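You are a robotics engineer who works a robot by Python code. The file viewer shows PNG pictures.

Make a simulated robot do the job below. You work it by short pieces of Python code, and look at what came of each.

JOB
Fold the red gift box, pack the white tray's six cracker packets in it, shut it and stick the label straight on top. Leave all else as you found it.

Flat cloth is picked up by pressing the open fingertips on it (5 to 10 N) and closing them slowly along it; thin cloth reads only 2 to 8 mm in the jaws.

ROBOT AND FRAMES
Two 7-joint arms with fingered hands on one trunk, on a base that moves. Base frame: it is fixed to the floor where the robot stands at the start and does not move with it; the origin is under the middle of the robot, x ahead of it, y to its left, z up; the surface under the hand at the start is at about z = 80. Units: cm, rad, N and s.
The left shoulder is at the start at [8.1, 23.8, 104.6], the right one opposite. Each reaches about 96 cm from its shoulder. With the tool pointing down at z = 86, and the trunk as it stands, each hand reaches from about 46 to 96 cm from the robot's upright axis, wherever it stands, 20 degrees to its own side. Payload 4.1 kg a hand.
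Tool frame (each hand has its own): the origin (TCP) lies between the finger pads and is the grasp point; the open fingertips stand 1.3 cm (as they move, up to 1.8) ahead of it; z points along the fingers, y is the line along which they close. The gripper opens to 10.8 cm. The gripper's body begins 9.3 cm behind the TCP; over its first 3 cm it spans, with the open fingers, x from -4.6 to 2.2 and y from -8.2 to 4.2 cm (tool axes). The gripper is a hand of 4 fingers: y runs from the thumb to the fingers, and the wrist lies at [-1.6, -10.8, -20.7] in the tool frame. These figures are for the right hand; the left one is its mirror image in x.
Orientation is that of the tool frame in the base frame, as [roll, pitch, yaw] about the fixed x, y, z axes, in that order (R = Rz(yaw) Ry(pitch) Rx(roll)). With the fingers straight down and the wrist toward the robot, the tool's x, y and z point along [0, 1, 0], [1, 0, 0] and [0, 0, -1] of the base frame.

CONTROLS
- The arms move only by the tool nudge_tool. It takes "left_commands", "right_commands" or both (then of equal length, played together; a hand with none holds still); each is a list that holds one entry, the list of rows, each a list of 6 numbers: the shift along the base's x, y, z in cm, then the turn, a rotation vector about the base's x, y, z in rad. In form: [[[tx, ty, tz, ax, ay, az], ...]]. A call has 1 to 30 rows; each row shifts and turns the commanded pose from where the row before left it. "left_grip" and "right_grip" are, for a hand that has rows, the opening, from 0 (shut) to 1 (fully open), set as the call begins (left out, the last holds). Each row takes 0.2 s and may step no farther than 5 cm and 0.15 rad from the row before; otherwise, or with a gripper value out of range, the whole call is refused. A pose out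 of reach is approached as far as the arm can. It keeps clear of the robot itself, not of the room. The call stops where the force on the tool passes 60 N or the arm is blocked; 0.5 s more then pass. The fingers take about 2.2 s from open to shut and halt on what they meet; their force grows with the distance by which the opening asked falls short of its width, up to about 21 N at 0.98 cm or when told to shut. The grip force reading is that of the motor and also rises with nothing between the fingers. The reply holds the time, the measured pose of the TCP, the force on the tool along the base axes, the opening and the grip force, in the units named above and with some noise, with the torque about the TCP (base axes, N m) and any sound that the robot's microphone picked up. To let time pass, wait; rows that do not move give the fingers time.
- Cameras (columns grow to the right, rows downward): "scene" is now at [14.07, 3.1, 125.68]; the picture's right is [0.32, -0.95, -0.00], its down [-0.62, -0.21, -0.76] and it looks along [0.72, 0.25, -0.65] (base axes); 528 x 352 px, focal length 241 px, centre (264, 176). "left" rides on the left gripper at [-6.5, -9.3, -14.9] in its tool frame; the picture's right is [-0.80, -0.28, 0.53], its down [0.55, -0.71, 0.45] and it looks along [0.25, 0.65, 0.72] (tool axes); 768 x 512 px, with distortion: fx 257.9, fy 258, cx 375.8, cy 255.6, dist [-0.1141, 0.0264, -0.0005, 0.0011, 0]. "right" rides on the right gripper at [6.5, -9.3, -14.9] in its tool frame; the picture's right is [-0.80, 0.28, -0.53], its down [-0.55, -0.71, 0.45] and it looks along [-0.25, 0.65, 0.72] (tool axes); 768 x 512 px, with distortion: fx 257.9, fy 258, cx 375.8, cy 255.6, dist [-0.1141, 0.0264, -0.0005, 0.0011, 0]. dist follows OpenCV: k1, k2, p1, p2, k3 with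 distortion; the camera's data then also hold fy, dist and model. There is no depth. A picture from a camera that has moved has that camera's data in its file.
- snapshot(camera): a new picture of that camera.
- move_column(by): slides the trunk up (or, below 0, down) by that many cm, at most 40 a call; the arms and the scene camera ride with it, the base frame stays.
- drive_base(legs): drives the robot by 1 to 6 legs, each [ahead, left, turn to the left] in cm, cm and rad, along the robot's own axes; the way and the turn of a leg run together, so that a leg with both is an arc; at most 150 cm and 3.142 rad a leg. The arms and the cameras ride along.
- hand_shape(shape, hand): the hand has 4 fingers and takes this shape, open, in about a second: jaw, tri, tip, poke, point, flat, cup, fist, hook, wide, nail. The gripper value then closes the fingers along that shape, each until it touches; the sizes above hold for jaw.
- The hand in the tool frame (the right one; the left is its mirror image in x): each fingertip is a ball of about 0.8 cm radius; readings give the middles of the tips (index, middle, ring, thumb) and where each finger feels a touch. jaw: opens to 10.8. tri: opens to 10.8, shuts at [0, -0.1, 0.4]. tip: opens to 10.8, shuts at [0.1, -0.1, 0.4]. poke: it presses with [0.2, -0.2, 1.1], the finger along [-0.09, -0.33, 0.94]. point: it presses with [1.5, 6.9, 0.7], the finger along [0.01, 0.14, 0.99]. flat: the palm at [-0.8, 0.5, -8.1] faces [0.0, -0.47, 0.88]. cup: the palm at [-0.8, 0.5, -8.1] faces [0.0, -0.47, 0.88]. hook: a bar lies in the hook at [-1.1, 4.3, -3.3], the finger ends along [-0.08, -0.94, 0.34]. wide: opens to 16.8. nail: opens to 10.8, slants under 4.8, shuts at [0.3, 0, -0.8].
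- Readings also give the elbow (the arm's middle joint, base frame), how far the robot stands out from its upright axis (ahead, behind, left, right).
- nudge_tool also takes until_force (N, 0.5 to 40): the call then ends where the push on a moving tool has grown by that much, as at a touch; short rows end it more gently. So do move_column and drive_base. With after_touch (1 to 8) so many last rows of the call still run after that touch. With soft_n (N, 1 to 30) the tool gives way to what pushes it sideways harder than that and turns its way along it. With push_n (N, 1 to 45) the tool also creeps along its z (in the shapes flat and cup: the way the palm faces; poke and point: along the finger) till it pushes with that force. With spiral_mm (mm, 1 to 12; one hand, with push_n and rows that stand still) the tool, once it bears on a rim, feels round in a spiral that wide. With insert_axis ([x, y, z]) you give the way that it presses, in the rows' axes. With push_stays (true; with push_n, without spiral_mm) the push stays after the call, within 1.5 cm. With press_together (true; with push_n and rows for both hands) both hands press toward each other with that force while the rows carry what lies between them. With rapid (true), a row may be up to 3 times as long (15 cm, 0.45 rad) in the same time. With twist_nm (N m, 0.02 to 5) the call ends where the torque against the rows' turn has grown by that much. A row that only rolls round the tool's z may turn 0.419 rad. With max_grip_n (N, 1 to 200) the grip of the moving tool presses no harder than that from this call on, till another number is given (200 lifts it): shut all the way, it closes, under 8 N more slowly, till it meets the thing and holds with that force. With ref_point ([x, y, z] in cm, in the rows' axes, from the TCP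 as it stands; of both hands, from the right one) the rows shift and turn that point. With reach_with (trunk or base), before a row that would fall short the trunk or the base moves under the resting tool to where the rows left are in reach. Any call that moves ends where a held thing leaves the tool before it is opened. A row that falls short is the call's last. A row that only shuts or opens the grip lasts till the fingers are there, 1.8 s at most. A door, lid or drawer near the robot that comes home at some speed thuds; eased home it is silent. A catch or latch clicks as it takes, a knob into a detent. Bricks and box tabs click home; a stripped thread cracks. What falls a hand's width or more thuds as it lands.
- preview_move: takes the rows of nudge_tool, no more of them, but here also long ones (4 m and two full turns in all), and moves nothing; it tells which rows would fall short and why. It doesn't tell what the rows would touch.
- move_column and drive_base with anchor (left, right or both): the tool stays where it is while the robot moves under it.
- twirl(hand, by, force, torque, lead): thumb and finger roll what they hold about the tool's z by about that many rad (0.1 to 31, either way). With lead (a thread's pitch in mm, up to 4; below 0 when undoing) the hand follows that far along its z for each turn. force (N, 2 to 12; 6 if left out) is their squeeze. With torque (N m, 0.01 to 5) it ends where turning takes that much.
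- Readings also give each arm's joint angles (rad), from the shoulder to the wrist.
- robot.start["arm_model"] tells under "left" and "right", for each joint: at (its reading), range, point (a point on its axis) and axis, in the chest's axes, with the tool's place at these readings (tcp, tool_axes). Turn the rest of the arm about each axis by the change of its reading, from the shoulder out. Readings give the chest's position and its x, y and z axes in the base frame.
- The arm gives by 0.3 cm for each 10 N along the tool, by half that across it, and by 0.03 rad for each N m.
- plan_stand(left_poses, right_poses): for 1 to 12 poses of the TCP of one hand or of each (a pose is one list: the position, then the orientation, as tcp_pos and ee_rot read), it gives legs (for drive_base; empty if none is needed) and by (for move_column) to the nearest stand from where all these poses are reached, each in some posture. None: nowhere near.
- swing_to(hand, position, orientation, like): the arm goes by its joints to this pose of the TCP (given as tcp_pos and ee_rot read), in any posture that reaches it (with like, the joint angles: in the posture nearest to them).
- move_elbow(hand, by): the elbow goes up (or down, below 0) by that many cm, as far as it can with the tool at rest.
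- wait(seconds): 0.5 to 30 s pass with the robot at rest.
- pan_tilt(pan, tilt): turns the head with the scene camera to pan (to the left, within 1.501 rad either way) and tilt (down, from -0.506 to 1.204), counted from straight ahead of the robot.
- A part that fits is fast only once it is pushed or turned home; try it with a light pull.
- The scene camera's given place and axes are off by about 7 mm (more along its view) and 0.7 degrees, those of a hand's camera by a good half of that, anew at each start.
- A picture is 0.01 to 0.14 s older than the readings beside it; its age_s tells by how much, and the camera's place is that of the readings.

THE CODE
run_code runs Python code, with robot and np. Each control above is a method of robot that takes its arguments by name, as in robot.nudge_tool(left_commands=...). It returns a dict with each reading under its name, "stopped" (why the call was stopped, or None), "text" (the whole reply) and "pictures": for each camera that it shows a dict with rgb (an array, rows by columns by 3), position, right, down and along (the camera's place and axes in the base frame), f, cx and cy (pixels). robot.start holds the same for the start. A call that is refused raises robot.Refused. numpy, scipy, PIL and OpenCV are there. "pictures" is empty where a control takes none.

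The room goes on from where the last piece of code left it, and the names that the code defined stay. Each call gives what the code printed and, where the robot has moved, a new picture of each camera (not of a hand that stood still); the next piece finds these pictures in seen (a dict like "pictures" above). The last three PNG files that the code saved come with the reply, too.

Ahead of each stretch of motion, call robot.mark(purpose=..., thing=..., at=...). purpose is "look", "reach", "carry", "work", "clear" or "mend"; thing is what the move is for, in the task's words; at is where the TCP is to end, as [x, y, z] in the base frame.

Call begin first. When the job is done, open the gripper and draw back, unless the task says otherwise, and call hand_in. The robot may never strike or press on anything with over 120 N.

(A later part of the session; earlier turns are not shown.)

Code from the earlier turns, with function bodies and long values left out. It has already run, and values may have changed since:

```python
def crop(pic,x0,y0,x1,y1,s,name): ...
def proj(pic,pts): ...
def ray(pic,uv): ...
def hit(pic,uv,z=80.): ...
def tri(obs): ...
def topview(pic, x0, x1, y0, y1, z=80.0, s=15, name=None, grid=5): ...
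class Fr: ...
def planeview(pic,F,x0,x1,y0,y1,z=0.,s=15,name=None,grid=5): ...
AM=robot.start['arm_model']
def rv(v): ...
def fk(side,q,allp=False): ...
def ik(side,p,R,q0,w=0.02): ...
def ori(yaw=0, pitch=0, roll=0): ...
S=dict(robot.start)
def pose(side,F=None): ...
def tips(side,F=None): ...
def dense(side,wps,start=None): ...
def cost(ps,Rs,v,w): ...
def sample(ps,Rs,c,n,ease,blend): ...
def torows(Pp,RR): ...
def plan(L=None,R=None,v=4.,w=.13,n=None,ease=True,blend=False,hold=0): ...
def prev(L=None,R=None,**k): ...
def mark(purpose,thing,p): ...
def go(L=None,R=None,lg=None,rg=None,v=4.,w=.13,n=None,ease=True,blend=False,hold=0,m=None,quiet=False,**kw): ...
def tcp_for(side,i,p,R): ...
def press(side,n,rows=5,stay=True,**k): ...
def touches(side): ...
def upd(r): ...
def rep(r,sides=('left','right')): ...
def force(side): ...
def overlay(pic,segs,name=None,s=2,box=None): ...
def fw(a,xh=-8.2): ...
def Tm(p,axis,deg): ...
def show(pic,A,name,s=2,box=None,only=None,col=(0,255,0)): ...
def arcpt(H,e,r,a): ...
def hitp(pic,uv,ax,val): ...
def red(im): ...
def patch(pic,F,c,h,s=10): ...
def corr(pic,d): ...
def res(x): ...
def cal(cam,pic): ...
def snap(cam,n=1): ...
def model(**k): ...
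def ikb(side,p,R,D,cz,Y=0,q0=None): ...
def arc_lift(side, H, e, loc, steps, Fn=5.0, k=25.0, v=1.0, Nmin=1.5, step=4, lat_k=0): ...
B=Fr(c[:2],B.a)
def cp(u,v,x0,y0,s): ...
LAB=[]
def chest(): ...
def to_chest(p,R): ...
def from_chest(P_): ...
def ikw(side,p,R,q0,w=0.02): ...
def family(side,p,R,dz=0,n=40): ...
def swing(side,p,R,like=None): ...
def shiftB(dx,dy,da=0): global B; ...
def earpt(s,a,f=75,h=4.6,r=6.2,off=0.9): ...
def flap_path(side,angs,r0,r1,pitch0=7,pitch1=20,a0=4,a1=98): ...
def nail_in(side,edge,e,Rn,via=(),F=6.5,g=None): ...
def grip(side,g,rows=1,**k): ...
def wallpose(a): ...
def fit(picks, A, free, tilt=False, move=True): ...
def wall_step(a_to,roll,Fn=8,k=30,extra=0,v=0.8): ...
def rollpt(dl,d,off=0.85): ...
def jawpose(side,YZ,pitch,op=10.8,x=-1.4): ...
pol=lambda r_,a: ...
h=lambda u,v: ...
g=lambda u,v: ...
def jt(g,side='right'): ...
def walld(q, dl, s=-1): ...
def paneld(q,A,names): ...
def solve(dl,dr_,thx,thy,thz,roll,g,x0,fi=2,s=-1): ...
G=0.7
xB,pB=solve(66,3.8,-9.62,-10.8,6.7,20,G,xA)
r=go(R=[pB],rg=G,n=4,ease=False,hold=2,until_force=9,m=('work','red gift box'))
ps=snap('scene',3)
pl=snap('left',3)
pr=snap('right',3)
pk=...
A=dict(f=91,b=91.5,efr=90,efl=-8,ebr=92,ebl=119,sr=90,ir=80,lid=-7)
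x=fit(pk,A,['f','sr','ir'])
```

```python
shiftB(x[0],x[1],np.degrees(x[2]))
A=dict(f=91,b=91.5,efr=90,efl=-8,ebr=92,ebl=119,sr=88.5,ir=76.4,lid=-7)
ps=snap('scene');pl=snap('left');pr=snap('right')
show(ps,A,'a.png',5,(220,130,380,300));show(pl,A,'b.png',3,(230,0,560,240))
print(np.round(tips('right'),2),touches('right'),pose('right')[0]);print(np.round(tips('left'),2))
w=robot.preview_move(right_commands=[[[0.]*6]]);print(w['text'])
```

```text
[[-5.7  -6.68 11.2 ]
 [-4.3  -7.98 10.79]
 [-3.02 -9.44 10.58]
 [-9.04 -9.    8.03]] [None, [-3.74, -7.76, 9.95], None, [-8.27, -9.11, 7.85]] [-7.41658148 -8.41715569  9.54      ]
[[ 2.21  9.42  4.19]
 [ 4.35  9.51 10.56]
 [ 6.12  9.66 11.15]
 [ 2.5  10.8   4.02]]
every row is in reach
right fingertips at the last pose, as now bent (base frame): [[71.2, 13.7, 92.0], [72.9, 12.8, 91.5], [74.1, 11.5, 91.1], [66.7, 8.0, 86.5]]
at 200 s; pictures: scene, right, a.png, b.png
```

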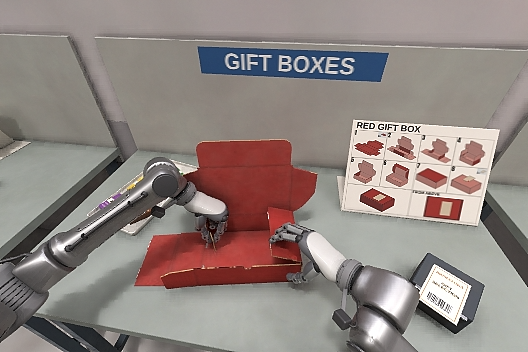

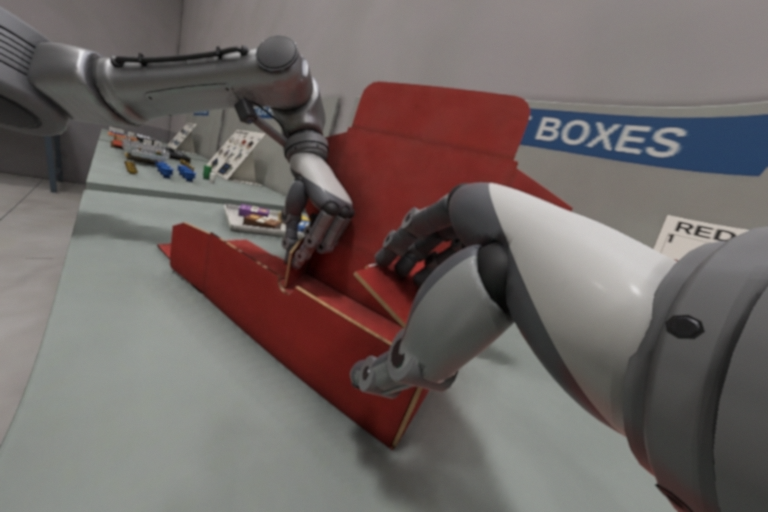

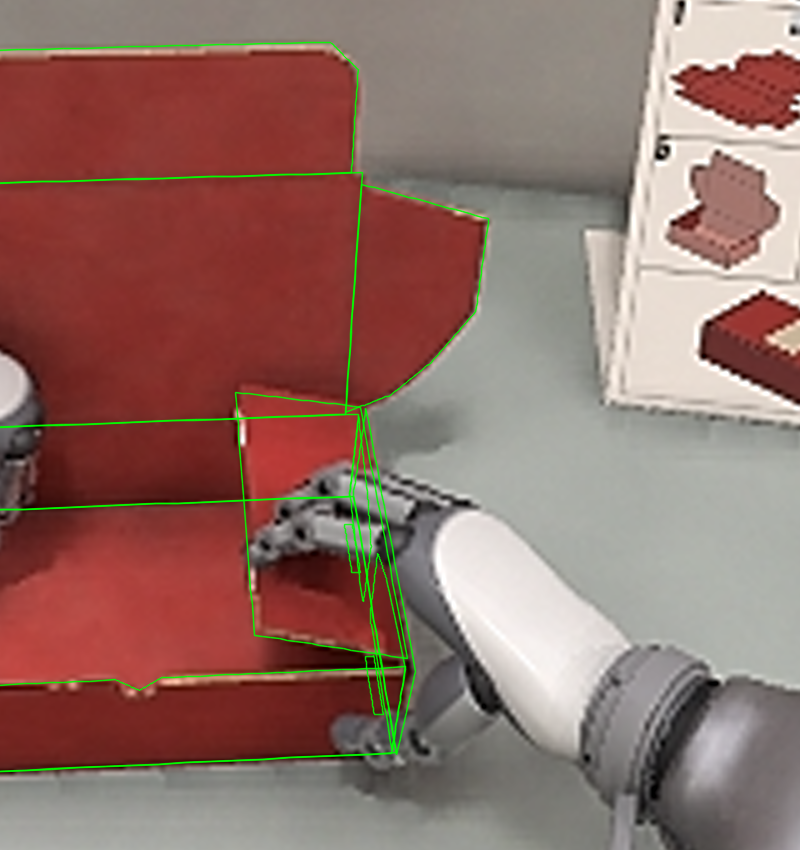

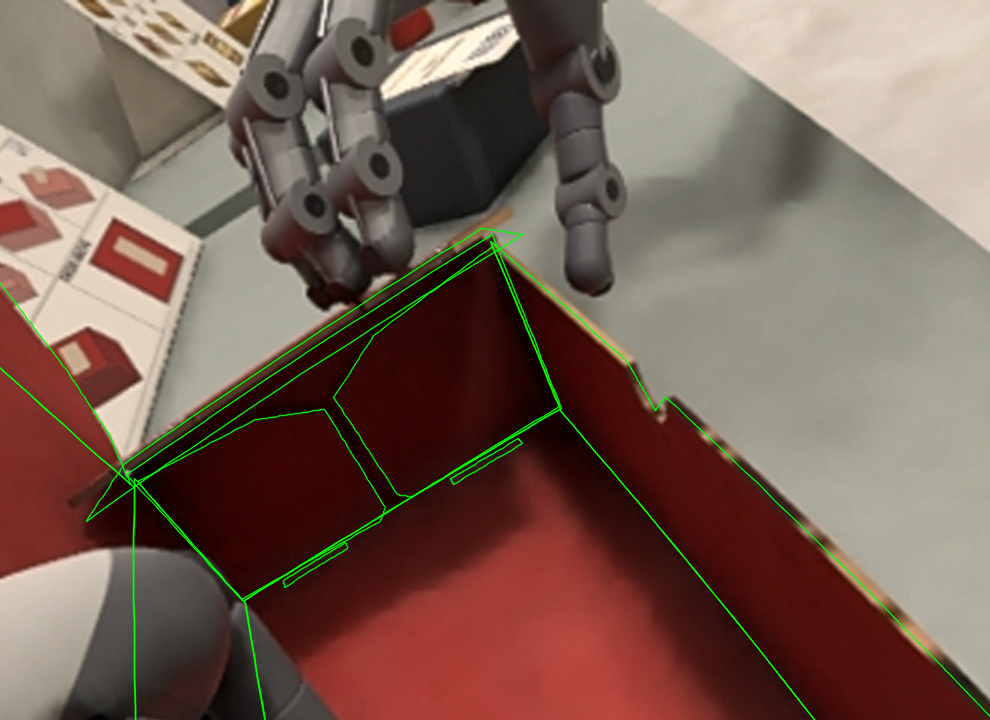

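```python
r=upd(robot.wait(seconds=0.5));rep(r)
ps=snap('scene',4);pl=snap('left',4);pr=snap('right',4)
def gam(pic,g=0.6): return (255*(pic['rgb']/255.)**g).astype(np.uint8)
crop(gam(ps),255,195,325,295,9,'a.png');crop(gam(pl),330,50,460,160,7,'b.png');crop(gam(pr),320,250,450,380,7,'c.png')
```

```text
t 200.5 stopped: None
left p [2.61 9.32 4.41] F [-0.4  1.8 13.4] T [ 0.17 -0.18  0.17] open 0.03 ff 20.7 q [ 0.69  0.72 -0.62  1.89  1.44 -1.42 -0.46]
   tips [[2.21, 9.4, 4.19], [4.35, 9.49, 10.56], [6.11, 9.64, 11.15], [2.49, 10.78, 4.02]] touch [[2.15, 9.77, 4.19], None, None, [2.83, 10.44, 4.17]]
right p [-7.47 -8.41  9.57] F [ 0.6 -1.   1.3] T [-0.01 -0.11 -0.04] open 7.75 ff 0.1 q [ 0.    0.54 -0.65  2.43  0.22 -0.74  0.6 ]
   tips [[-4.44, -6.2, 12.18], [-3.07, -7.52, 11.71], [-2.39, -9.14, 11.25], [-10.5, -10.04, 6.67]] touch [None, [-2.48, -7.32, 10.88], None, None]
at 200 s; pictures: scene, a.png, b.png, c.png
```

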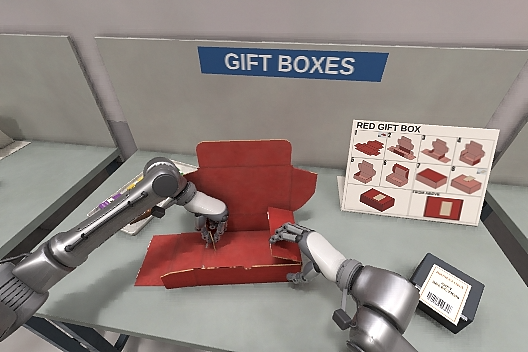

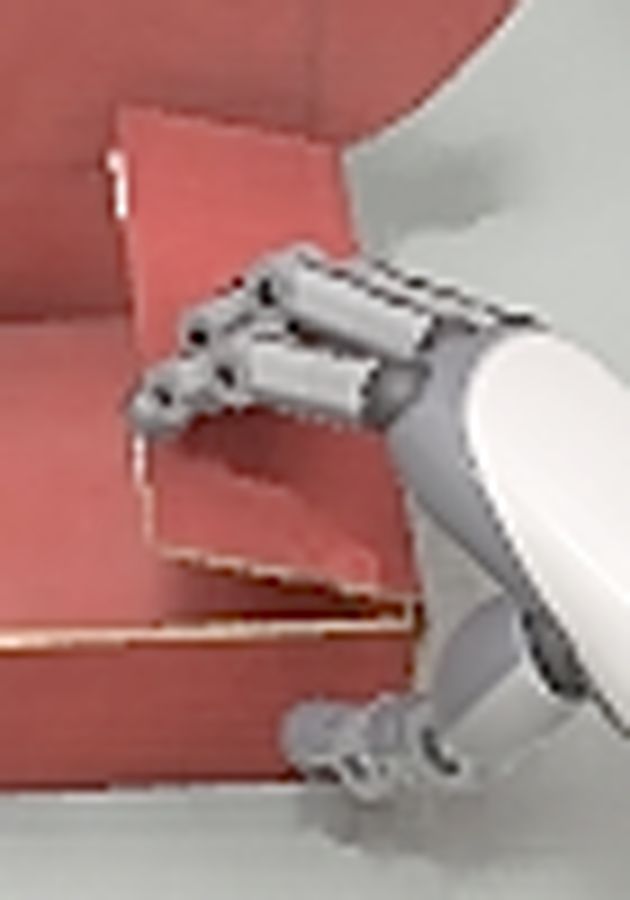

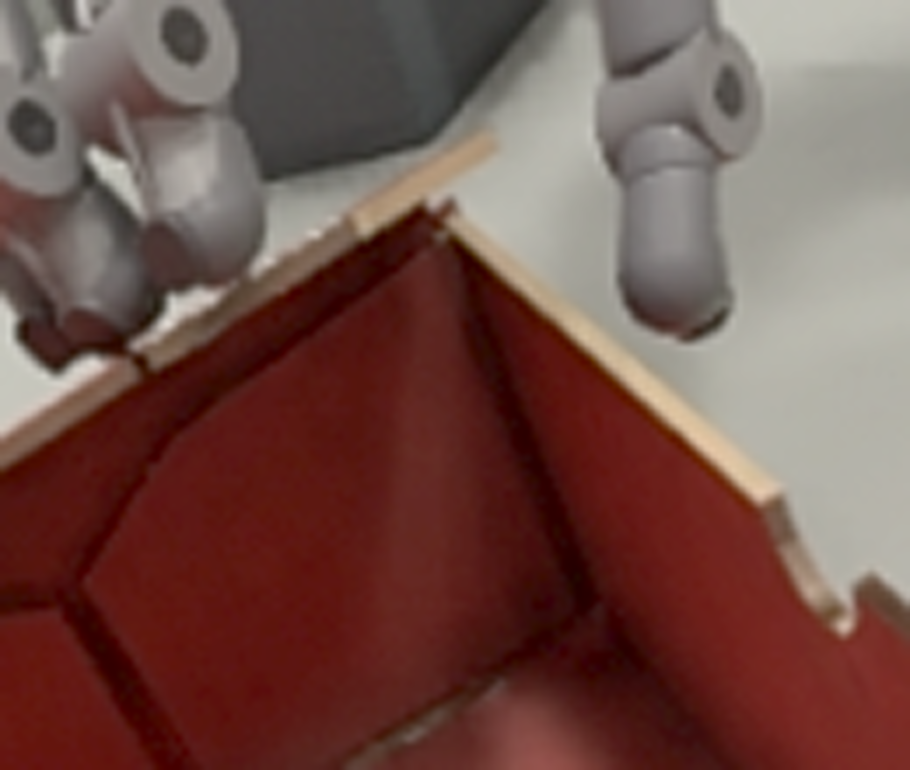

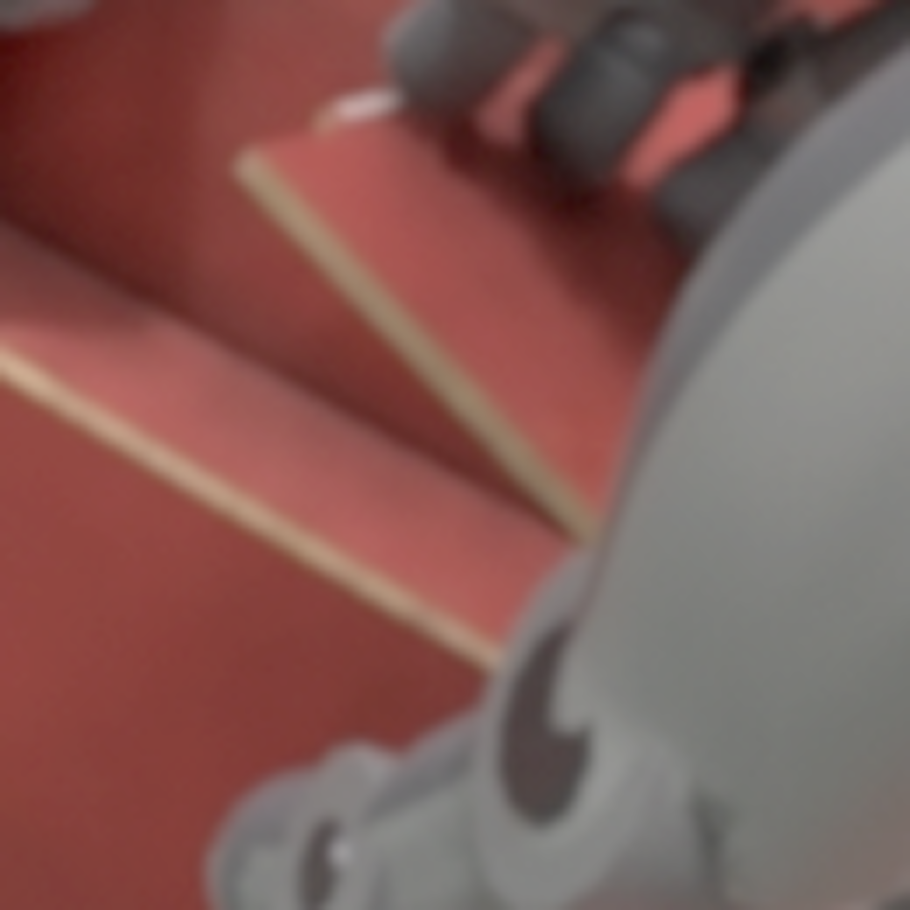

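```python
print(np.round(np.array(S['right_fingertips'])-jt(0.7),2))
x=np.r_[pose('right')[0],36,35];wpC=[]
for dl,dr_,rl,tz in [(78,4.3,14,6.5),(92,4.6,8,6.4),(106,4.9,2,6.2),(120,5,-3,5.8),(135,5,-7,5.4),(150,5,-10,5.0),(165,5,-12,4.7),(180,5,-14,4.5)]:
    x,w_=solve(dl,dr_,-9.7,-10.3,tz,rl,G,x);wpC.append(w_)
prev(R=wpC)
r=go(R=wpC[:5],v=0.9,w=0.08,blend=True,until_force=9,m=('work','red gift box'))
rep(r,('left',))
ps=snap('scene',3);pl=snap('left',3);pr=snap('right',3)
A=dict(f=90,b=91.5,efr=90,efl=-8,ebr=92,ebl=119,sr=89,ir=135,lid=-7)
show(ps,A,'a.png',5,(220,170,380,330));show(pl,A,'b.png',3,(230,0,560,240))
```

```text
[[ 0.   -0.04 -0.08]
 [-0.02  0.27 -0.04]
 [ 0.01  0.04 -0.01]
 [-0.09  0.08  0.  ]]
78 p [-6.5 -8.2  9. ] yaw 35 pitch 30 sd [0.96 0.85 1.09] d [7.4 5.9 4.3] x [-3.4 -2.2 -1.4] thumb [ -9.7 -10.3   6.5]
92 p [-6.3 -7.8  8.2] yaw 33 pitch 19 sd [1.14 0.85 0.92] d [7.7 6.2 4.6] x [-3.  -2.  -1.1] thumb [ -9.7 -10.3   6.4]
106 p [-6.2 -7.6  7.2] yaw 32 pitch 10 sd [1.45 0.96 0.85] d [8.  6.5 4.9] x [-2.8 -1.8 -0.9] thumb [ -9.7 -10.3   6.2]
120 p [-6.  -7.6  6.2] yaw 30 pitch 3 sd [1.91 1.2  0.85] d [8.  6.6 5. ] x [-2.6 -1.6 -0.7] thumb [ -9.7 -10.3   5.8]
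135 p [-5.9 -7.8  5.3] yaw 27 pitch -3 sd [2.51 1.5  0.85] d [7.9 6.5 5. ] x [-2.2 -1.3 -0.5] thumb [ -9.7 -10.3   5.4]
150 p [-5.7 -8.2  4.5] yaw 22 pitch -8 sd [3.16 1.84 0.85] d [7.5 6.4 5. ] x [-1.9 -1.1 -0.4] thumb [ -9.7 -10.3   5. ]
165 p [-5.5 -8.7  3.9] yaw 17 pitch -12 sd [3.79 2.18 0.85] d [7.  6.1 5. ] x [-1.5 -0.9 -0.4] thumb [ -9.7 -10.3   4.7]
180 p [-5.4 -9.3  3.5] yaw 10 pitch -15 sd [4.27 2.46 0.85] d [6.3 5.8 5. ] x [-1.2 -0.9 -0.5] thumb [ -9.7 -10.3   4.5]
11 rows: every row is in reach
right fingertips at the last pose, as now bent (base frame): [[74.8, 12.9, 81.6], [76.0, 11.4, 82.0], [76.7, 9.9, 82.9], [67.6, 8.0, 84.3]]
t 201.2 stopped: stopped in row 1 (right hand): the held thing left the tool; the commanded pose is now the measured one
right p [-7.49 -8.4   9.57] F [0.1 0.4 2.9] T [-0.   -0.09 -0.03] open 7.65 ff 0.0 q [ 0.    0.54 -0.65  2.42  0.22 -0.74  0.6 ]
   tips [[-4.45, -6.19, 12.18], [-3.22, -7.51, 11.4], [-2.41, -9.14, 11.24], [-10.53, -10.03, 6.68]] touch [None, [-2.7, -7.33, 10.72], None, None]
t 201.2 stopped: stopped in row 1 (right hand): the held thing left the tool; the commanded pose is now the measured one
left p [2.61 9.33 4.41] F [-0.5  2.2 13.2] T [ 0.2  -0.15  0.13] open 0.04 ff 21.3 q [ 0.69  0.72 -0.62  1.89  1.44 -1.42 -0.46]
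   tips [[2.21, 9.41, 4.19], [4.35, 9.5, 10.56], [6.12, 9.65, 11.15], [2.5, 10.79, 4.02]] touch [[2.18, 9.89, 4.16], None, None, [2.75, 10.38, 4.16]]
at 201 s; pictures: scene, a.png, b.png
```

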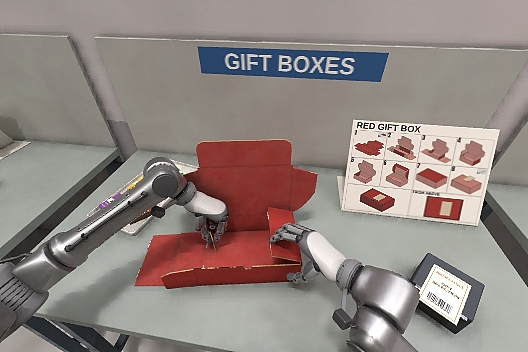

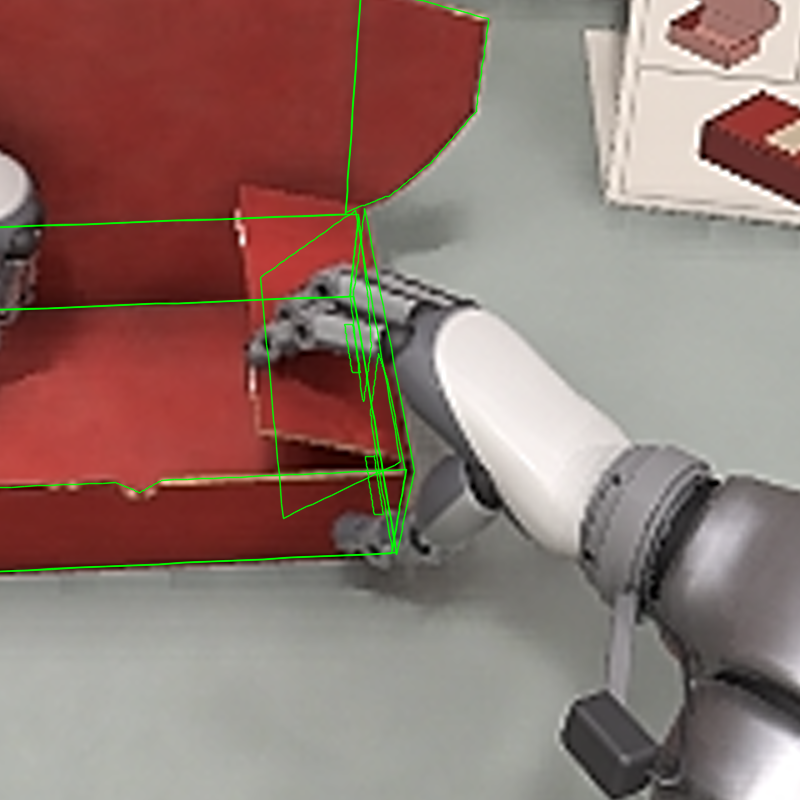

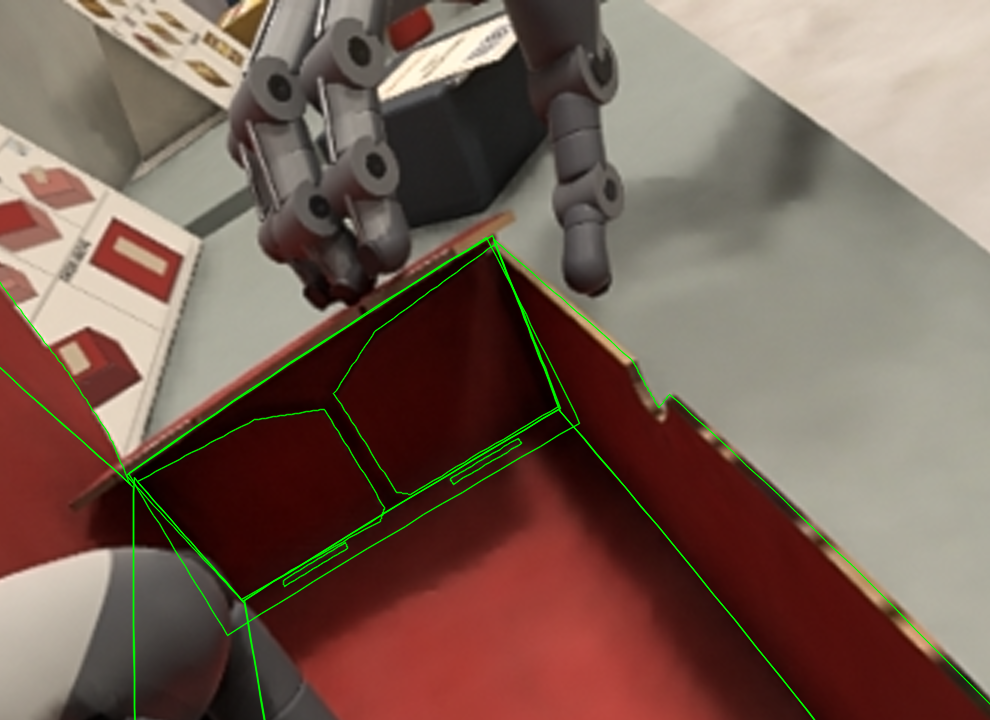

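```python
r=go(R=wpC[:5],v=0.9,w=0.08,blend=True,until_force=9,m=('work','red gift box'))
rep(r,('left',))
ps=snap('scene',3);pl=snap('left',3);pr=snap('right',3)
A=dict(f=90,b=91.5,efr=90,efl=-8,ebr=92,ebl=119,sr=89,ir=135,lid=-7)
show(ps,A,'a.png',5,(220,170,380,330));show(pl,A,'b.png',3,(230,0,560,240))
```

```text
t 204.1 stopped: None
right p [-6.03 -7.78  5.34] F [-0.8  1.4  2.6] T [-0.02 -0.1   0.04] open 7.64 ff 0.0 q [ 0.54  0.42 -0.94  2.31  0.25 -1.79  0.72]
   tips [[-2.43, -5.04, 4.67], [-1.46, -6.74, 4.68], [-0.73, -8.11, 5.42], [-9.93, -10.4, 5.42]] touch [None, None, [-0.41, -8.52, 4.58], [-9.13, -10.39, 5.45]]
  > the right forearm leant on something, up to 35 N
t 204.1 stopped: None
left p [2.42 9.11 4.45] F [-0.3  3.2 13.2] T [ 0.17 -0.13  0.16] open 0.11 ff 21.3 q [ 0.69  0.72 -0.62  1.89  1.44 -1.42 -0.47]
   tips [[2.04, 9.27, 4.25], [4.15, 9.28, 10.6], [5.92, 9.42, 11.19], [2.37, 10.73, 4.17]] touch [[1.93, 9.65, 4.17], None, None, [2.55, 10.24, 4.19]]
  > the right forearm leant on something, up to 35 N
at 204 s; pictures: scene, right, a.png, b.png
```

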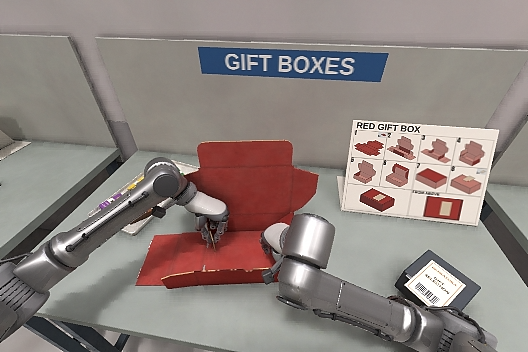

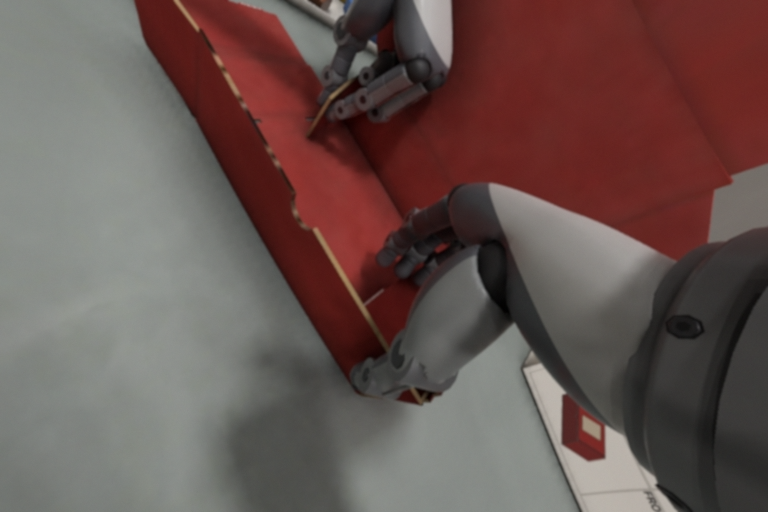

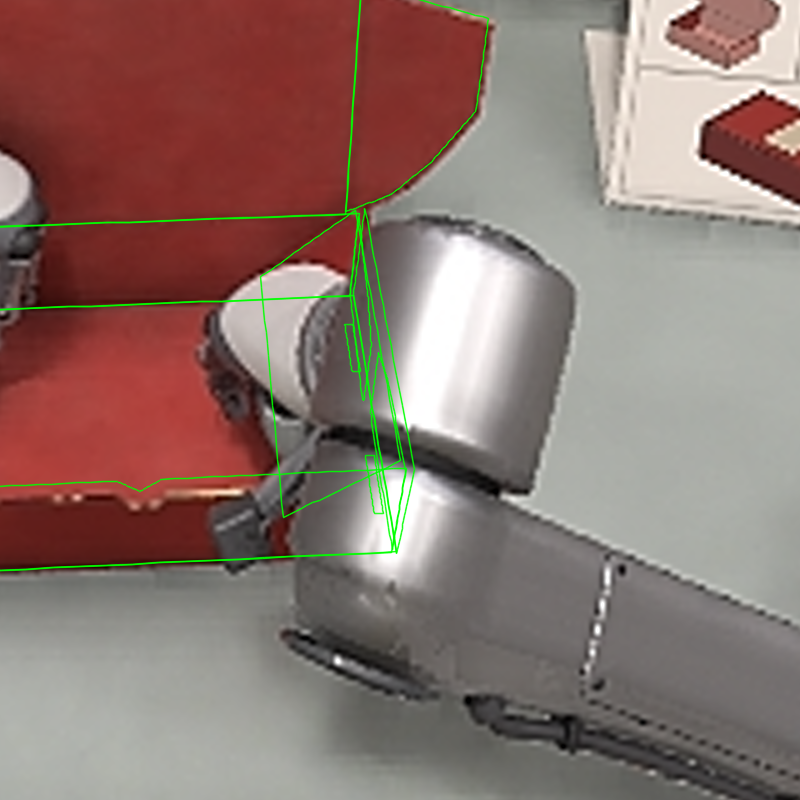

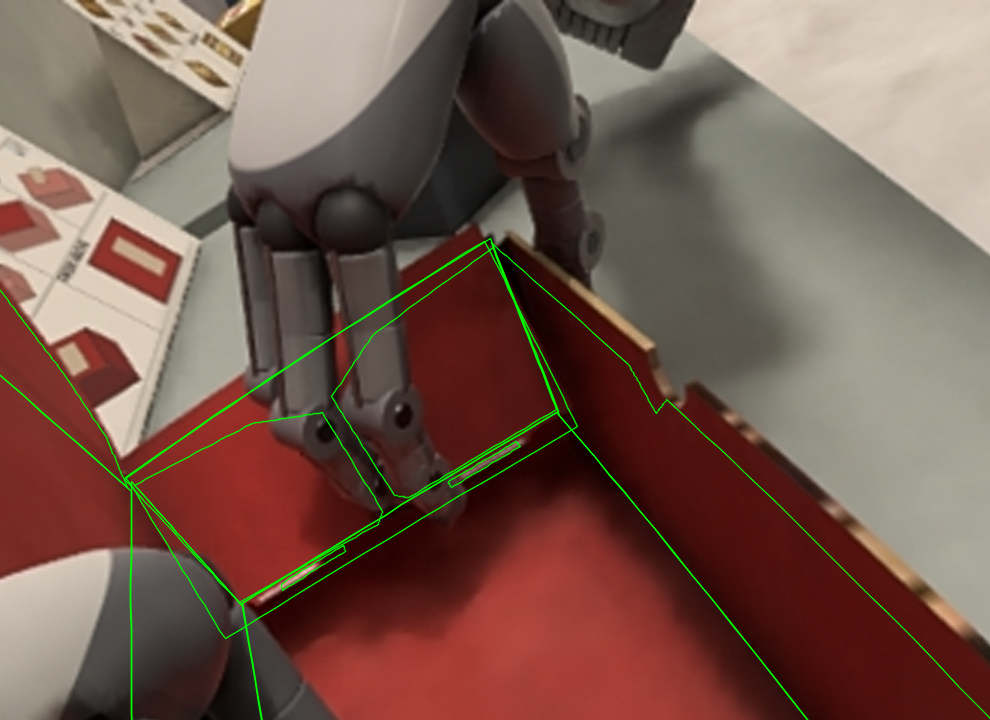

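```python
print(r['text'])
print('elbow',B.b(S['right_elbow']))
print('LAB',np.round(B.b(np.array(LAB)),1))
segs=[(B.b(LAB[i]),B.b(LAB[(i+1)%4]),(0,255,0)) for i in range(4)]
overlay(ps,segs,'a.png',4,(330,220,528,352))
```

```text
time: 204.1
left_tcp_pos: [72.74, 30.26, 84.45]
left_ee_rot: [-3.108, 0.118, 0.377]
left_ft_force: [-1.3, 2.9, 13.2]
left_still pressing with: 14
left_wrist_torque: [0.2, -0.07, 0.16]
left_opening: 0.11
left_finger_force: 21.3
left_shape: tip
left_fingertips: [[-0.35, -0.17, 0.25], [1.0, -0.3, -6.31], [2.69, -0.39, -7.1], [0.06, -1.61, 0.33]]
left_touch: [[-0.43, -0.55, 0.35], -, -, [0.21, -1.12, 0.27]]
left_joint angles: [0.688, 0.717, -0.62, 1.89, 1.436, -1.419, -0.466]
left_elbow: [41.62, 54.22, 98.28]
right_tcp_pos: [70.24, 11.54, 85.34]
right_ee_rot: [-3.087, 0.122, 2.371]
right_ft_force: [-1.2, 1.1, 2.6]
right_wrist_torque: [0.01, -0.1, 0.04]
right_opening: 7.64
right_finger_force: 0.0
right_shape: jaw
right_fingertips: [[0.9, 4.47, 0.32], [-1.05, 4.58, 0.54], [-2.67, 4.58, 0.0], [-0.57, -4.66, 0.24]]
right_touch: [-, -, [-3.08, 4.73, 0.89], [-0.93, -3.94, 0.22]]
right_joint angles: [0.539, 0.421, -0.935, 2.307, 0.253, -1.789, 0.724]
right_elbow: [60.59, -23.59, 88.83]
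right joints allow a turn about the tool's z of: [0.349, -4.363]
the right forearm leant on something, up to 35 N
trunk travel left (down, up): [-69.2, 24.8]
robot x, y, heading: [22.67, 1.6, 0.289]
stands out: [64.5, 28.9, 52.9, 43.0]
chest position: [22.59, 1.98, 118.48]
chest axes: [[0.9592, 0.2828, -0.0003], [-0.2828, 0.9592, -0.0002], [0.0002, 0.0003, 1.0]]
head pan, tilt: [-0.002, 0.681]
elbow [-26.56461367 -37.87442751   8.83      ]
LAB [[ -9.5 -45.1   7.5]
 [-15.5 -49.9   7.8]
 [-22.9 -41.6   7.4]
 [-17.1 -36.5   7.3]]
at 204 s; pictures: a.png
```

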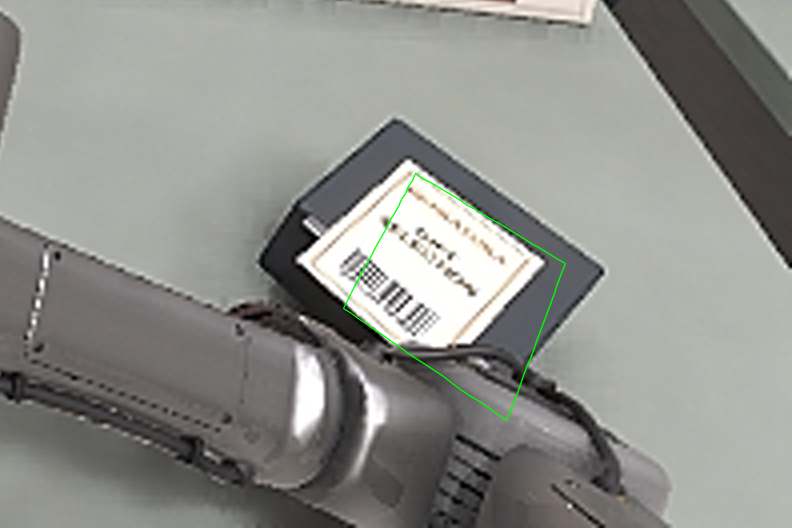

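```python
print(np.array(AM['right']['range']).round(2).tolist());print(np.array(AM['left']['range']).round(2).tolist())
for side in ('right','left'):
    p,R=pose(side);q=np.array(S[side+'_joint angles'])
    print(side,np.round([from_chest(j) for j in fk(side,q,True)[2]],1).tolist())
    for dx,dz in [(0,1),(-0.5,1),(-1,0)]:
        qq=q.copy()
        for t in (2,4,8,12,16,20):
            off=np.array([dx*t,0,dz*t]);qq,e=ikw(side,p-off,R,qq)
            print('  ',off,'elbow',np.round(from_chest(fk(side,qq,True)[2][3])+off,1),'q',np.round(qq,2),'err %.2f'%e)
```

```text
[[-1.15, 2.97], [-0.4, 2.57], [-2.57, 2.57], [0.03, 2.51], [-2.86, 2.86], [-2.01, 2.01], [-3.0, 3.0]]
[[-1.15, 2.97], [-0.4, 2.57], [-2.57, 2.57], [0.03, 2.51], [-2.86, 2.86], [-2.01, 2.01], [-3.0, 3.0]]
right [[-48.3, -18.3, 38.5], [-47.5, -25.6, 38.8], [-41.9, -30.1, 29.9], [-26.7, -38.0, 9.0], [-23.1, -28.1, 12.5], [-15.4, -11.4, 26.8], [-12.4, -10.5, 22.3]]
   [0 0 2] elbow [-27.7 -38.3  10.5] q [ 0.51  0.43 -0.96  2.26  0.23 -1.73  0.72] err 0.00
   [0 0 4] elbow [-28.7 -38.7  12. ] q [ 0.48  0.44 -0.98  2.23  0.19 -1.67  0.71] err 0.00
   [0 0 8] elbow [-30.6 -39.2  15.1] q [ 0.44  0.44 -1.02  2.16  0.14 -1.56  0.71] err 0.00
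   [ 0  0 12] elbow [-32.2 -39.3  18.4] q [ 0.39  0.45 -1.05  2.07  0.09 -1.45  0.72] err 0.00
   [ 0  0 16] elbow [-33.6 -39.2  21.7] q [ 0.36  0.44 -1.08  1.98  0.04 -1.35  0.72] err 0.00
   [ 0  0 20] elbow [-34.7 -38.8  25.1] q [ 0.33  0.43 -1.1   1.87  0.   -1.24  0.74] err 0.00
   [-1.  0.  2.] elbow [-28.2 -38.3  10.7] q [ 0.52  0.43 -0.95  2.24  0.24 -1.71  0.71] err 0.00
   [-2.  0.  4.] elbow [-29.7 -38.5  12.5] q [ 0.51  0.43 -0.96  2.18  0.23 -1.64  0.7 ] err 0.00
   [-4.  0.  8.] elbow [-32.4 -38.5  16.1] q [ 0.49  0.43 -0.97  2.06  0.2  -1.51  0.68] err 0.00
   [-6.  0. 12.] elbow [-34.8 -38.1  19.7] q [ 0.48  0.42 -0.99  1.92  0.18 -1.38  0.66] err 0.00
   [-8.  0. 16.] elbow [-36.7 -37.2  23.4] q [ 0.48  0.39 -1.01  1.78  0.17 -1.25  0.65] err 0.00
   [-10.   0.  20.] elbow [-38.4 -35.9  27.1] q [ 0.49  0.36 -1.02  1.61  0.16 -1.13  0.64] err 0.00
   [-2  0  0] elbow [-27.8 -37.8   9.6] q [ 0.56  0.42 -0.91  2.24  0.29 -1.75  0.7 ] err 0.00
   [-4  0  0] elbow [-28.9 -37.6  10.2] q [ 0.59  0.42 -0.89  2.19  0.31 -1.72  0.68] err 0.00
   [-8  0  0] elbow [-31.2 -37.2  11.4] q [ 0.64  0.41 -0.85  2.07  0.36 -1.65  0.65] err 0.00
   [-12   0   0] elbow [-33.4 -36.4  12.8] q [ 0.7   0.4  -0.83  1.95  0.4  -1.58  0.6 ] err 0.00
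   [-16   0   0] elbow [-35.6 -35.5  14.2] q [ 0.76  0.38 -0.81  1.82  0.44 -1.51  0.56] err 0.00
   [-20   0   0] elbow [-37.8 -34.3  15.8] q [ 0.82  0.36 -0.8   1.67  0.48 -1.44  0.51] err 0.00
left [[-46.9, 14.8, 38.6], [-45.2, 21.9, 39.0], [-38.2, 28.5, 32.7], [-19.5, 41.7, 18.4], [-11.5, 34.5, 20.4], [5.7, 19.5, 25.5], [5.4, 16.3, 21.0]]
   [0 0 2] elbow [-19.9  41.3  19.5] q [ 0.67  0.7  -0.64  1.85  1.41 -1.4  -0.5 ] err 0.00
   [0 0 4] elbow [-20.4  41.   20.7] q [ 0.65  0.68 -0.66  1.82  1.39 -1.37 -0.53] err 0.00
   [0 0 8] elbow [-21.2  40.3  23.3] q [ 0.62  0.66 -0.69  1.76  1.35 -1.33 -0.6 ] err 0.00
   [ 0  0 12] elbow [-21.9  39.4  25.9] q [ 0.59  0.62 -0.72  1.68  1.33 -1.28 -0.67] err 0.00
   [ 0  0 16] elbow [-22.5  38.3  28.7] q [ 0.57  0.59 -0.74  1.59  1.31 -1.23 -0.74] err 0.00
   [ 0  0 20] elbow [-22.8  36.9  31.6] q [ 0.56  0.54 -0.77  1.49  1.3  -1.18 -0.82] err 0.00
   [-1.  0.  2.] elbow [-20.3  40.8  19.8] q [ 0.69  0.69 -0.64  1.81  1.42 -1.4  -0.52] err 0.00
   [-2.  0.  4.] elbow [-21.2  40.   21.3] q [ 0.69  0.66 -0.66  1.75  1.41 -1.38 -0.57] err 0.00
   [-4.  0.  8.] elbow [-22.8  38.2  24.4] q [ 0.69  0.61 -0.69  1.6   1.39 -1.34 -0.68] err 0.00
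   [-6.  0. 12.] elbow [-24.   35.9  27.7] q [ 0.71  0.55 -0.71  1.43  1.39 -1.29 -0.8 ] err 0.00
   [-8.  0. 16.] elbow [-24.9  33.   31.5] q [ 0.75  0.48 -0.73  1.22  1.4  -1.25 -0.94] err 0.00
   [-10.   0.  20.] elbow [-25.2  28.8  35.9] q [ 0.81  0.38 -0.73  0.93  1.43 -1.21 -1.12] err 0.00
   [-2  0  0] elbow [-20.3  40.6  18.8] q [ 0.73  0.69 -0.63  1.8   1.45 -1.42 -0.51] err 0.00
   [-4  0  0] elbow [-21.2  39.5  19.4] q [ 0.76  0.67 -0.63  1.72  1.46 -1.43 -0.56] err 0.00
   [-8  0  0] elbow [-23.   37.2  20.7] q [ 0.84  0.62 -0.63  1.54  1.48 -1.44 -0.65] err 0.00
   [-12   0   0] elbow [-24.8  34.4  22.4] q [ 0.92  0.57 -0.64  1.33  1.49 -1.45 -0.76] err 0.00
   [-16   0   0] elbow [-26.4  30.8  24.7] q [ 1.03  0.5  -0.65  1.07  1.51 -1.46 -0.9 ] err 0.00
   [-20   0   0] elbow [-27.8  24.4  29.2] q [ 1.2   0.38 -0.65  0.64  1.52 -1.46 -1.13] err 0.00
at 204 s; pictures: none, as the robot has not moved
```

```python
mark('mend','red gift box',pose('right')[0])
r=upd(robot.move_column(by=15,anchor='both'));rep(r)
print('elbows',np.round(B.b(S['right_elbow']),1),np.round(B.b(S['left_elbow']),1))
ps=snap('scene',3);pl=snap('left',3);pr=snap('right',3)
A=dict(f=86,b=91.5,efr=90,efl=-8,ebr=92,ebl=119,sr=86,ir=140,lid=-7)
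show(pl,A,'b.png',3,(230,0,560,240));show(pr,A,'c.png',2,(130,0,600,440))
```

```text
t 207.0 stopped: None
left p [2.47 9.1  4.41] F [-4.7  1.  16.1] T [ 0.18 -0.12  0.17] open 0.11 ff 20.7 q [ 0.57  0.6  -0.73  1.64  1.31 -1.25 -0.71]
   tips [[2.09, 9.26, 4.21], [4.21, 9.28, 10.56], [5.98, 9.43, 11.15], [2.42, 10.72, 4.13]] touch [[2.02, 9.78, 4.2], None, None, [2.65, 10.24, 4.16]]
right p [-5.86 -7.81  5.4 ] F [-1.2  1.2  1.1] T [ 0.   -0.09  0.05] open 7.4 ff 0.1 q [ 0.37  0.45 -1.08  2.02  0.05 -1.38  0.73]
   tips [[-2.27, -5.06, 4.73], [-1.3, -6.77, 4.74], [-0.57, -8.13, 5.47], [-9.69, -10.34, 5.49]] touch [None, None, [-0.24, -8.61, 4.68], [-8.86, -10.28, 5.48]]
  > the right forearm leant on something, up to 12 N
elbows [-32.9 -39.4  20.6] [-22.2  38.8  27.3]
at 207 s; pictures: scene, b.png, c.png
```

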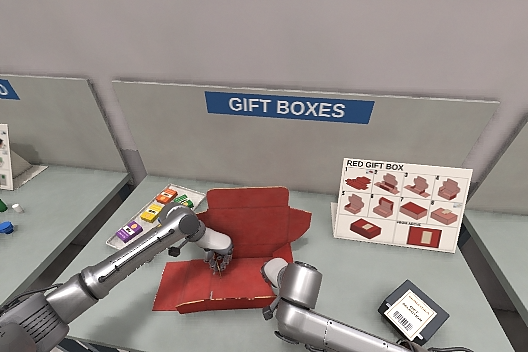

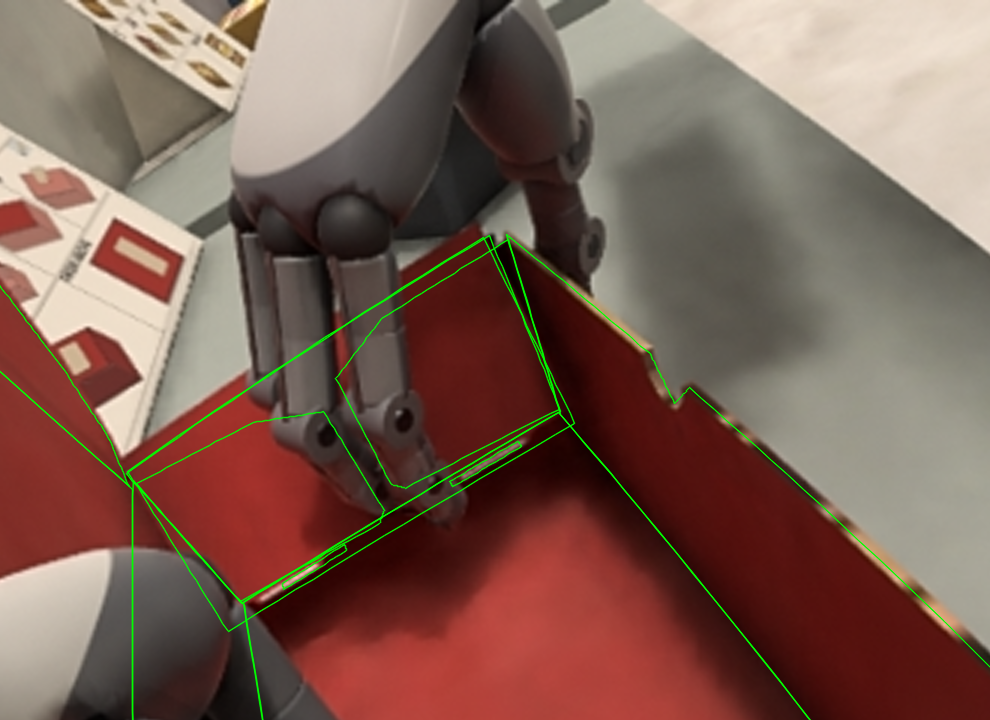

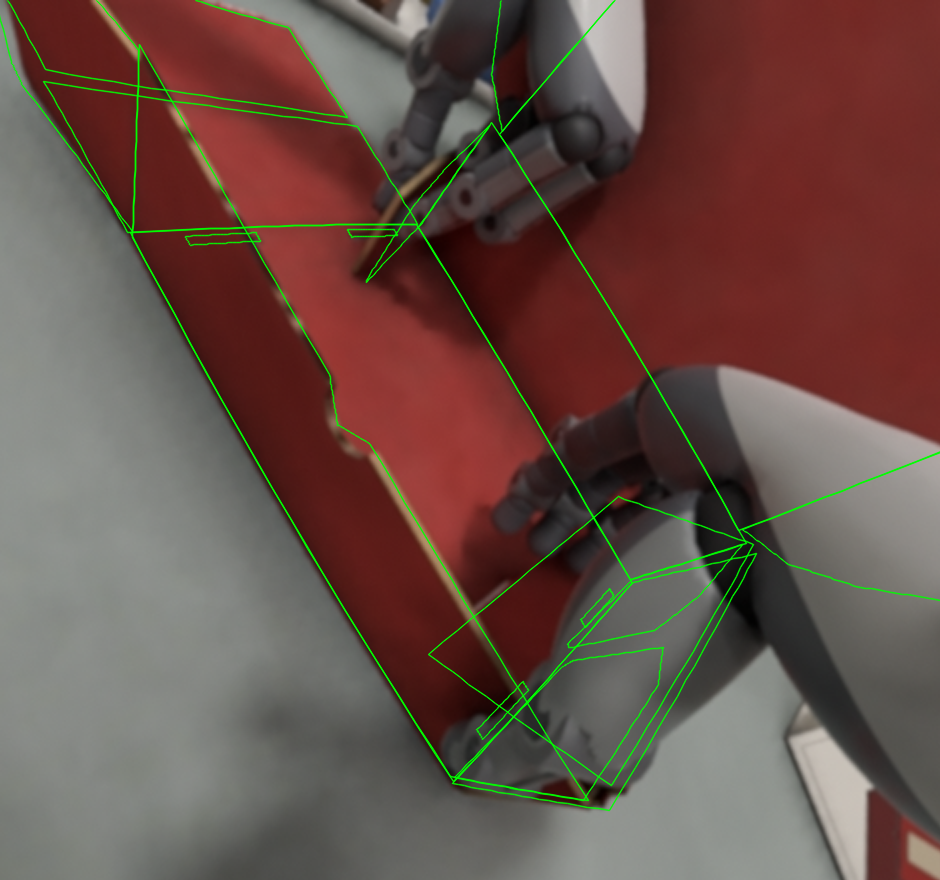

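```python
crop(gam(pl),250,50,440,230,5,'a.png');crop(gam(pr),330,250,470,430,5,'b.png')
for uv,xx in [((479,226),-8.12),((125,457),8.12),((288,583),4.48),((487,460),-4.48)]:
    print(np.round(hitp(pl,cp(*uv,230,0,3),0,xx),2))
print(np.round(B.b(pl['position']),1))
```

```text
[ -8.12 -12.8    8.77]
[  8.12 -13.88   8.44]
[ 4.48 -7.4   3.44]
[ -4.48 -10.19   1.73]
[-2.6 17.7 19.9]
at 207 s; pictures: a.png, b.png
```

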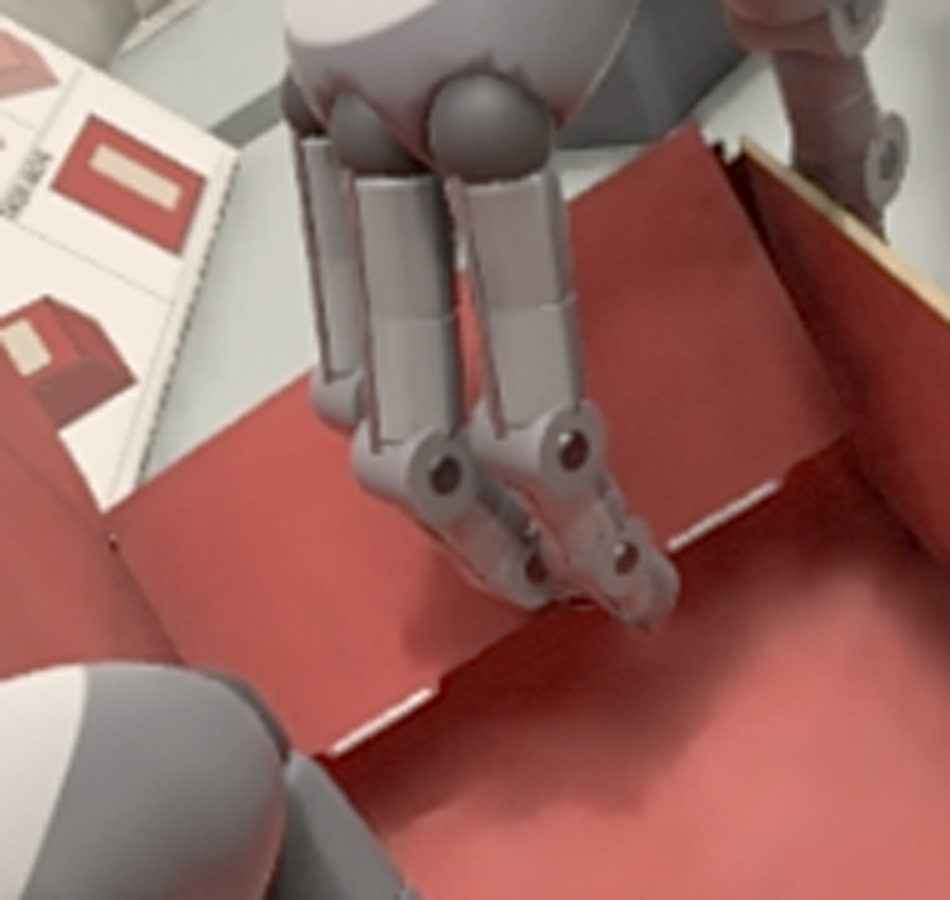

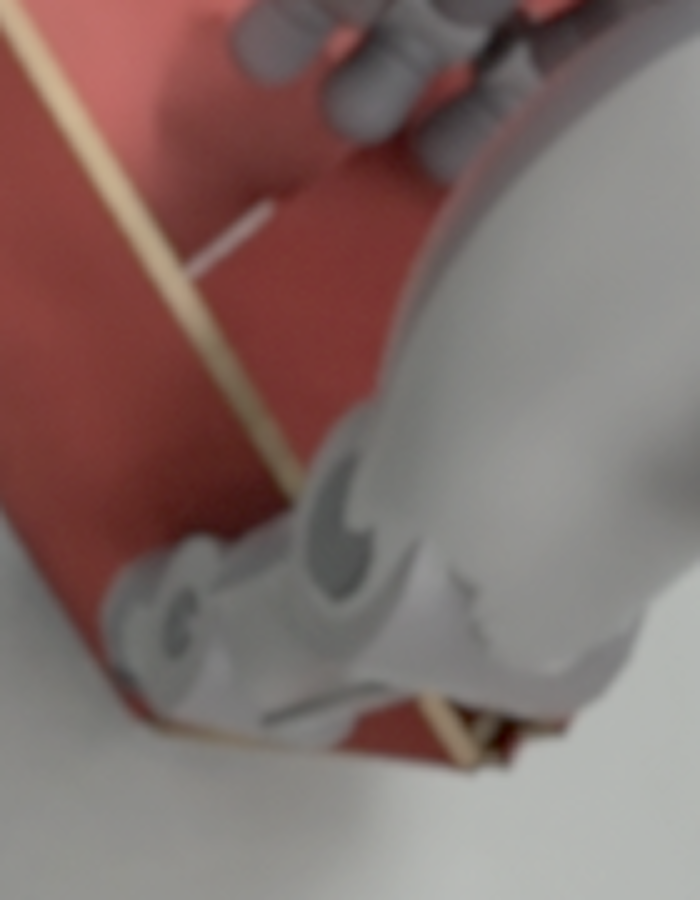

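```python
x=np.r_[pose('right')[0],27,-3];wp=[]
for dl,dr_,rl,tz in [(150,4.9,-10,5.4),(165,4.7,-12,5.5),(176,4.5,-14,5.8),(185,4.4,-14,6.0)]:
    x,w_=solve(dl,dr_,-9.5,-10.3,tz,rl,G,x);wp.append(w_)
q=np.array(S['right_joint angles'])
for p_,R_ in wp:
    q,e=ikw('right',p_,R_,q);print(np.round(q,2),np.round(from_chest(fk('right',q,True)[2][3]),1),round(e,2))
r=go(R=wp,v=0.5,w=0.06,blend=True,until_force=6,m=('work','red gift box'))
rep(r,('left',));print('elbow',np.round(B.b(S['right_elbow']),1))
pl=snap('left',3);pr=snap('right',3)
A=dict(f=88,b=91.5,efr=90,efl=-8,ebr=92,ebl=119,sr=90,ir=180,lid=-7)
show(pl,A,'b.png',5,(250,50,440,230),only=['base','sr','ir','front','slotr4','slotr-4']);crop(gam(pl),250,50,440,230,5,'a.png')
```

```text
150 p [-5.5 -8.2  4.7] yaw 23 pitch -10 sd [3.16 1.84 0.85] d [7.4 6.3 4.9] x [-1.7 -0.9 -0.2] thumb [ -9.5 -10.3   5.4]
165 p [-5.3 -8.8  4.4] yaw 17 pitch -15 sd [3.78 2.18 0.85] d [6.7 5.8 4.7] x [-1.4 -0.8 -0.2] thumb [ -9.5 -10.3   5.5]
176 p [-5.3 -9.2  4.4] yaw 13 pitch -19 sd [4.12 2.37 0.85] d [6.  5.4 4.5] x [-1.4 -0.9 -0.4] thumb [ -9.5 -10.3   5.8]
185 p [-5.3 -9.5  4.5] yaw 9 pitch -21 sd [4.37 2.52 0.85] d [5.3 5.1 4.4] x [-1.3 -1.  -0.5] thumb [ -9.5 -10.3   6. ]
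[ 0.43  0.38 -1.07  1.94  0.11 -1.55  0.76] [-30.7 -36.9  20.9] 0.0
[ 0.46  0.33 -1.05  1.87  0.15 -1.67  0.81] [-29.5 -34.9  20.9] 0.0
[ 0.48  0.29 -1.03  1.82  0.17 -1.77  0.85] [-28.6 -33.3  21. ] 0.0
[ 0.48  0.27 -1.    1.8   0.19 -1.81  0.88] [-28.5 -32.5  20.9] 0.0
t 209.5 stopped: None
right p [-5.21 -9.2   4.42] F [-0.4  5.6  2.8] T [ 0.1  -0.17  0.37] open 7.58 ff 0.1 q [ 0.47  0.26 -0.99  1.8   0.17 -1.82  0.86]
   tips [[-1.29, -8.1, 2.34], [-0.93, -10.02, 2.57], [-0.39, -11.41, 3.42], [-9.5, -10.1, 5.82]] touch [None, None, [-0.43, -12.11, 2.64], [-8.45, -9.33, 7.88]]
t 209.5 stopped: None
left p [2.6  9.34 4.4 ] F [ 0.3  1.2 14.4] T [0.19 0.03 0.04] open 0.15 ff 20.9 q [ 0.57  0.6  -0.73  1.64  1.31 -1.25 -0.71]
   tips [[2.3, 9.63, 4.23], [4.36, 9.53, 10.54], [6.13, 9.68, 11.12], [2.55, 10.96, 4.11]] touch [[2.08, 10.0, 4.25], None, None, [2.6, 10.36, 4.17]]
elbow [-29.  -32.   20.4]
at 209 s; pictures: scene, right, b.png, a.png
```

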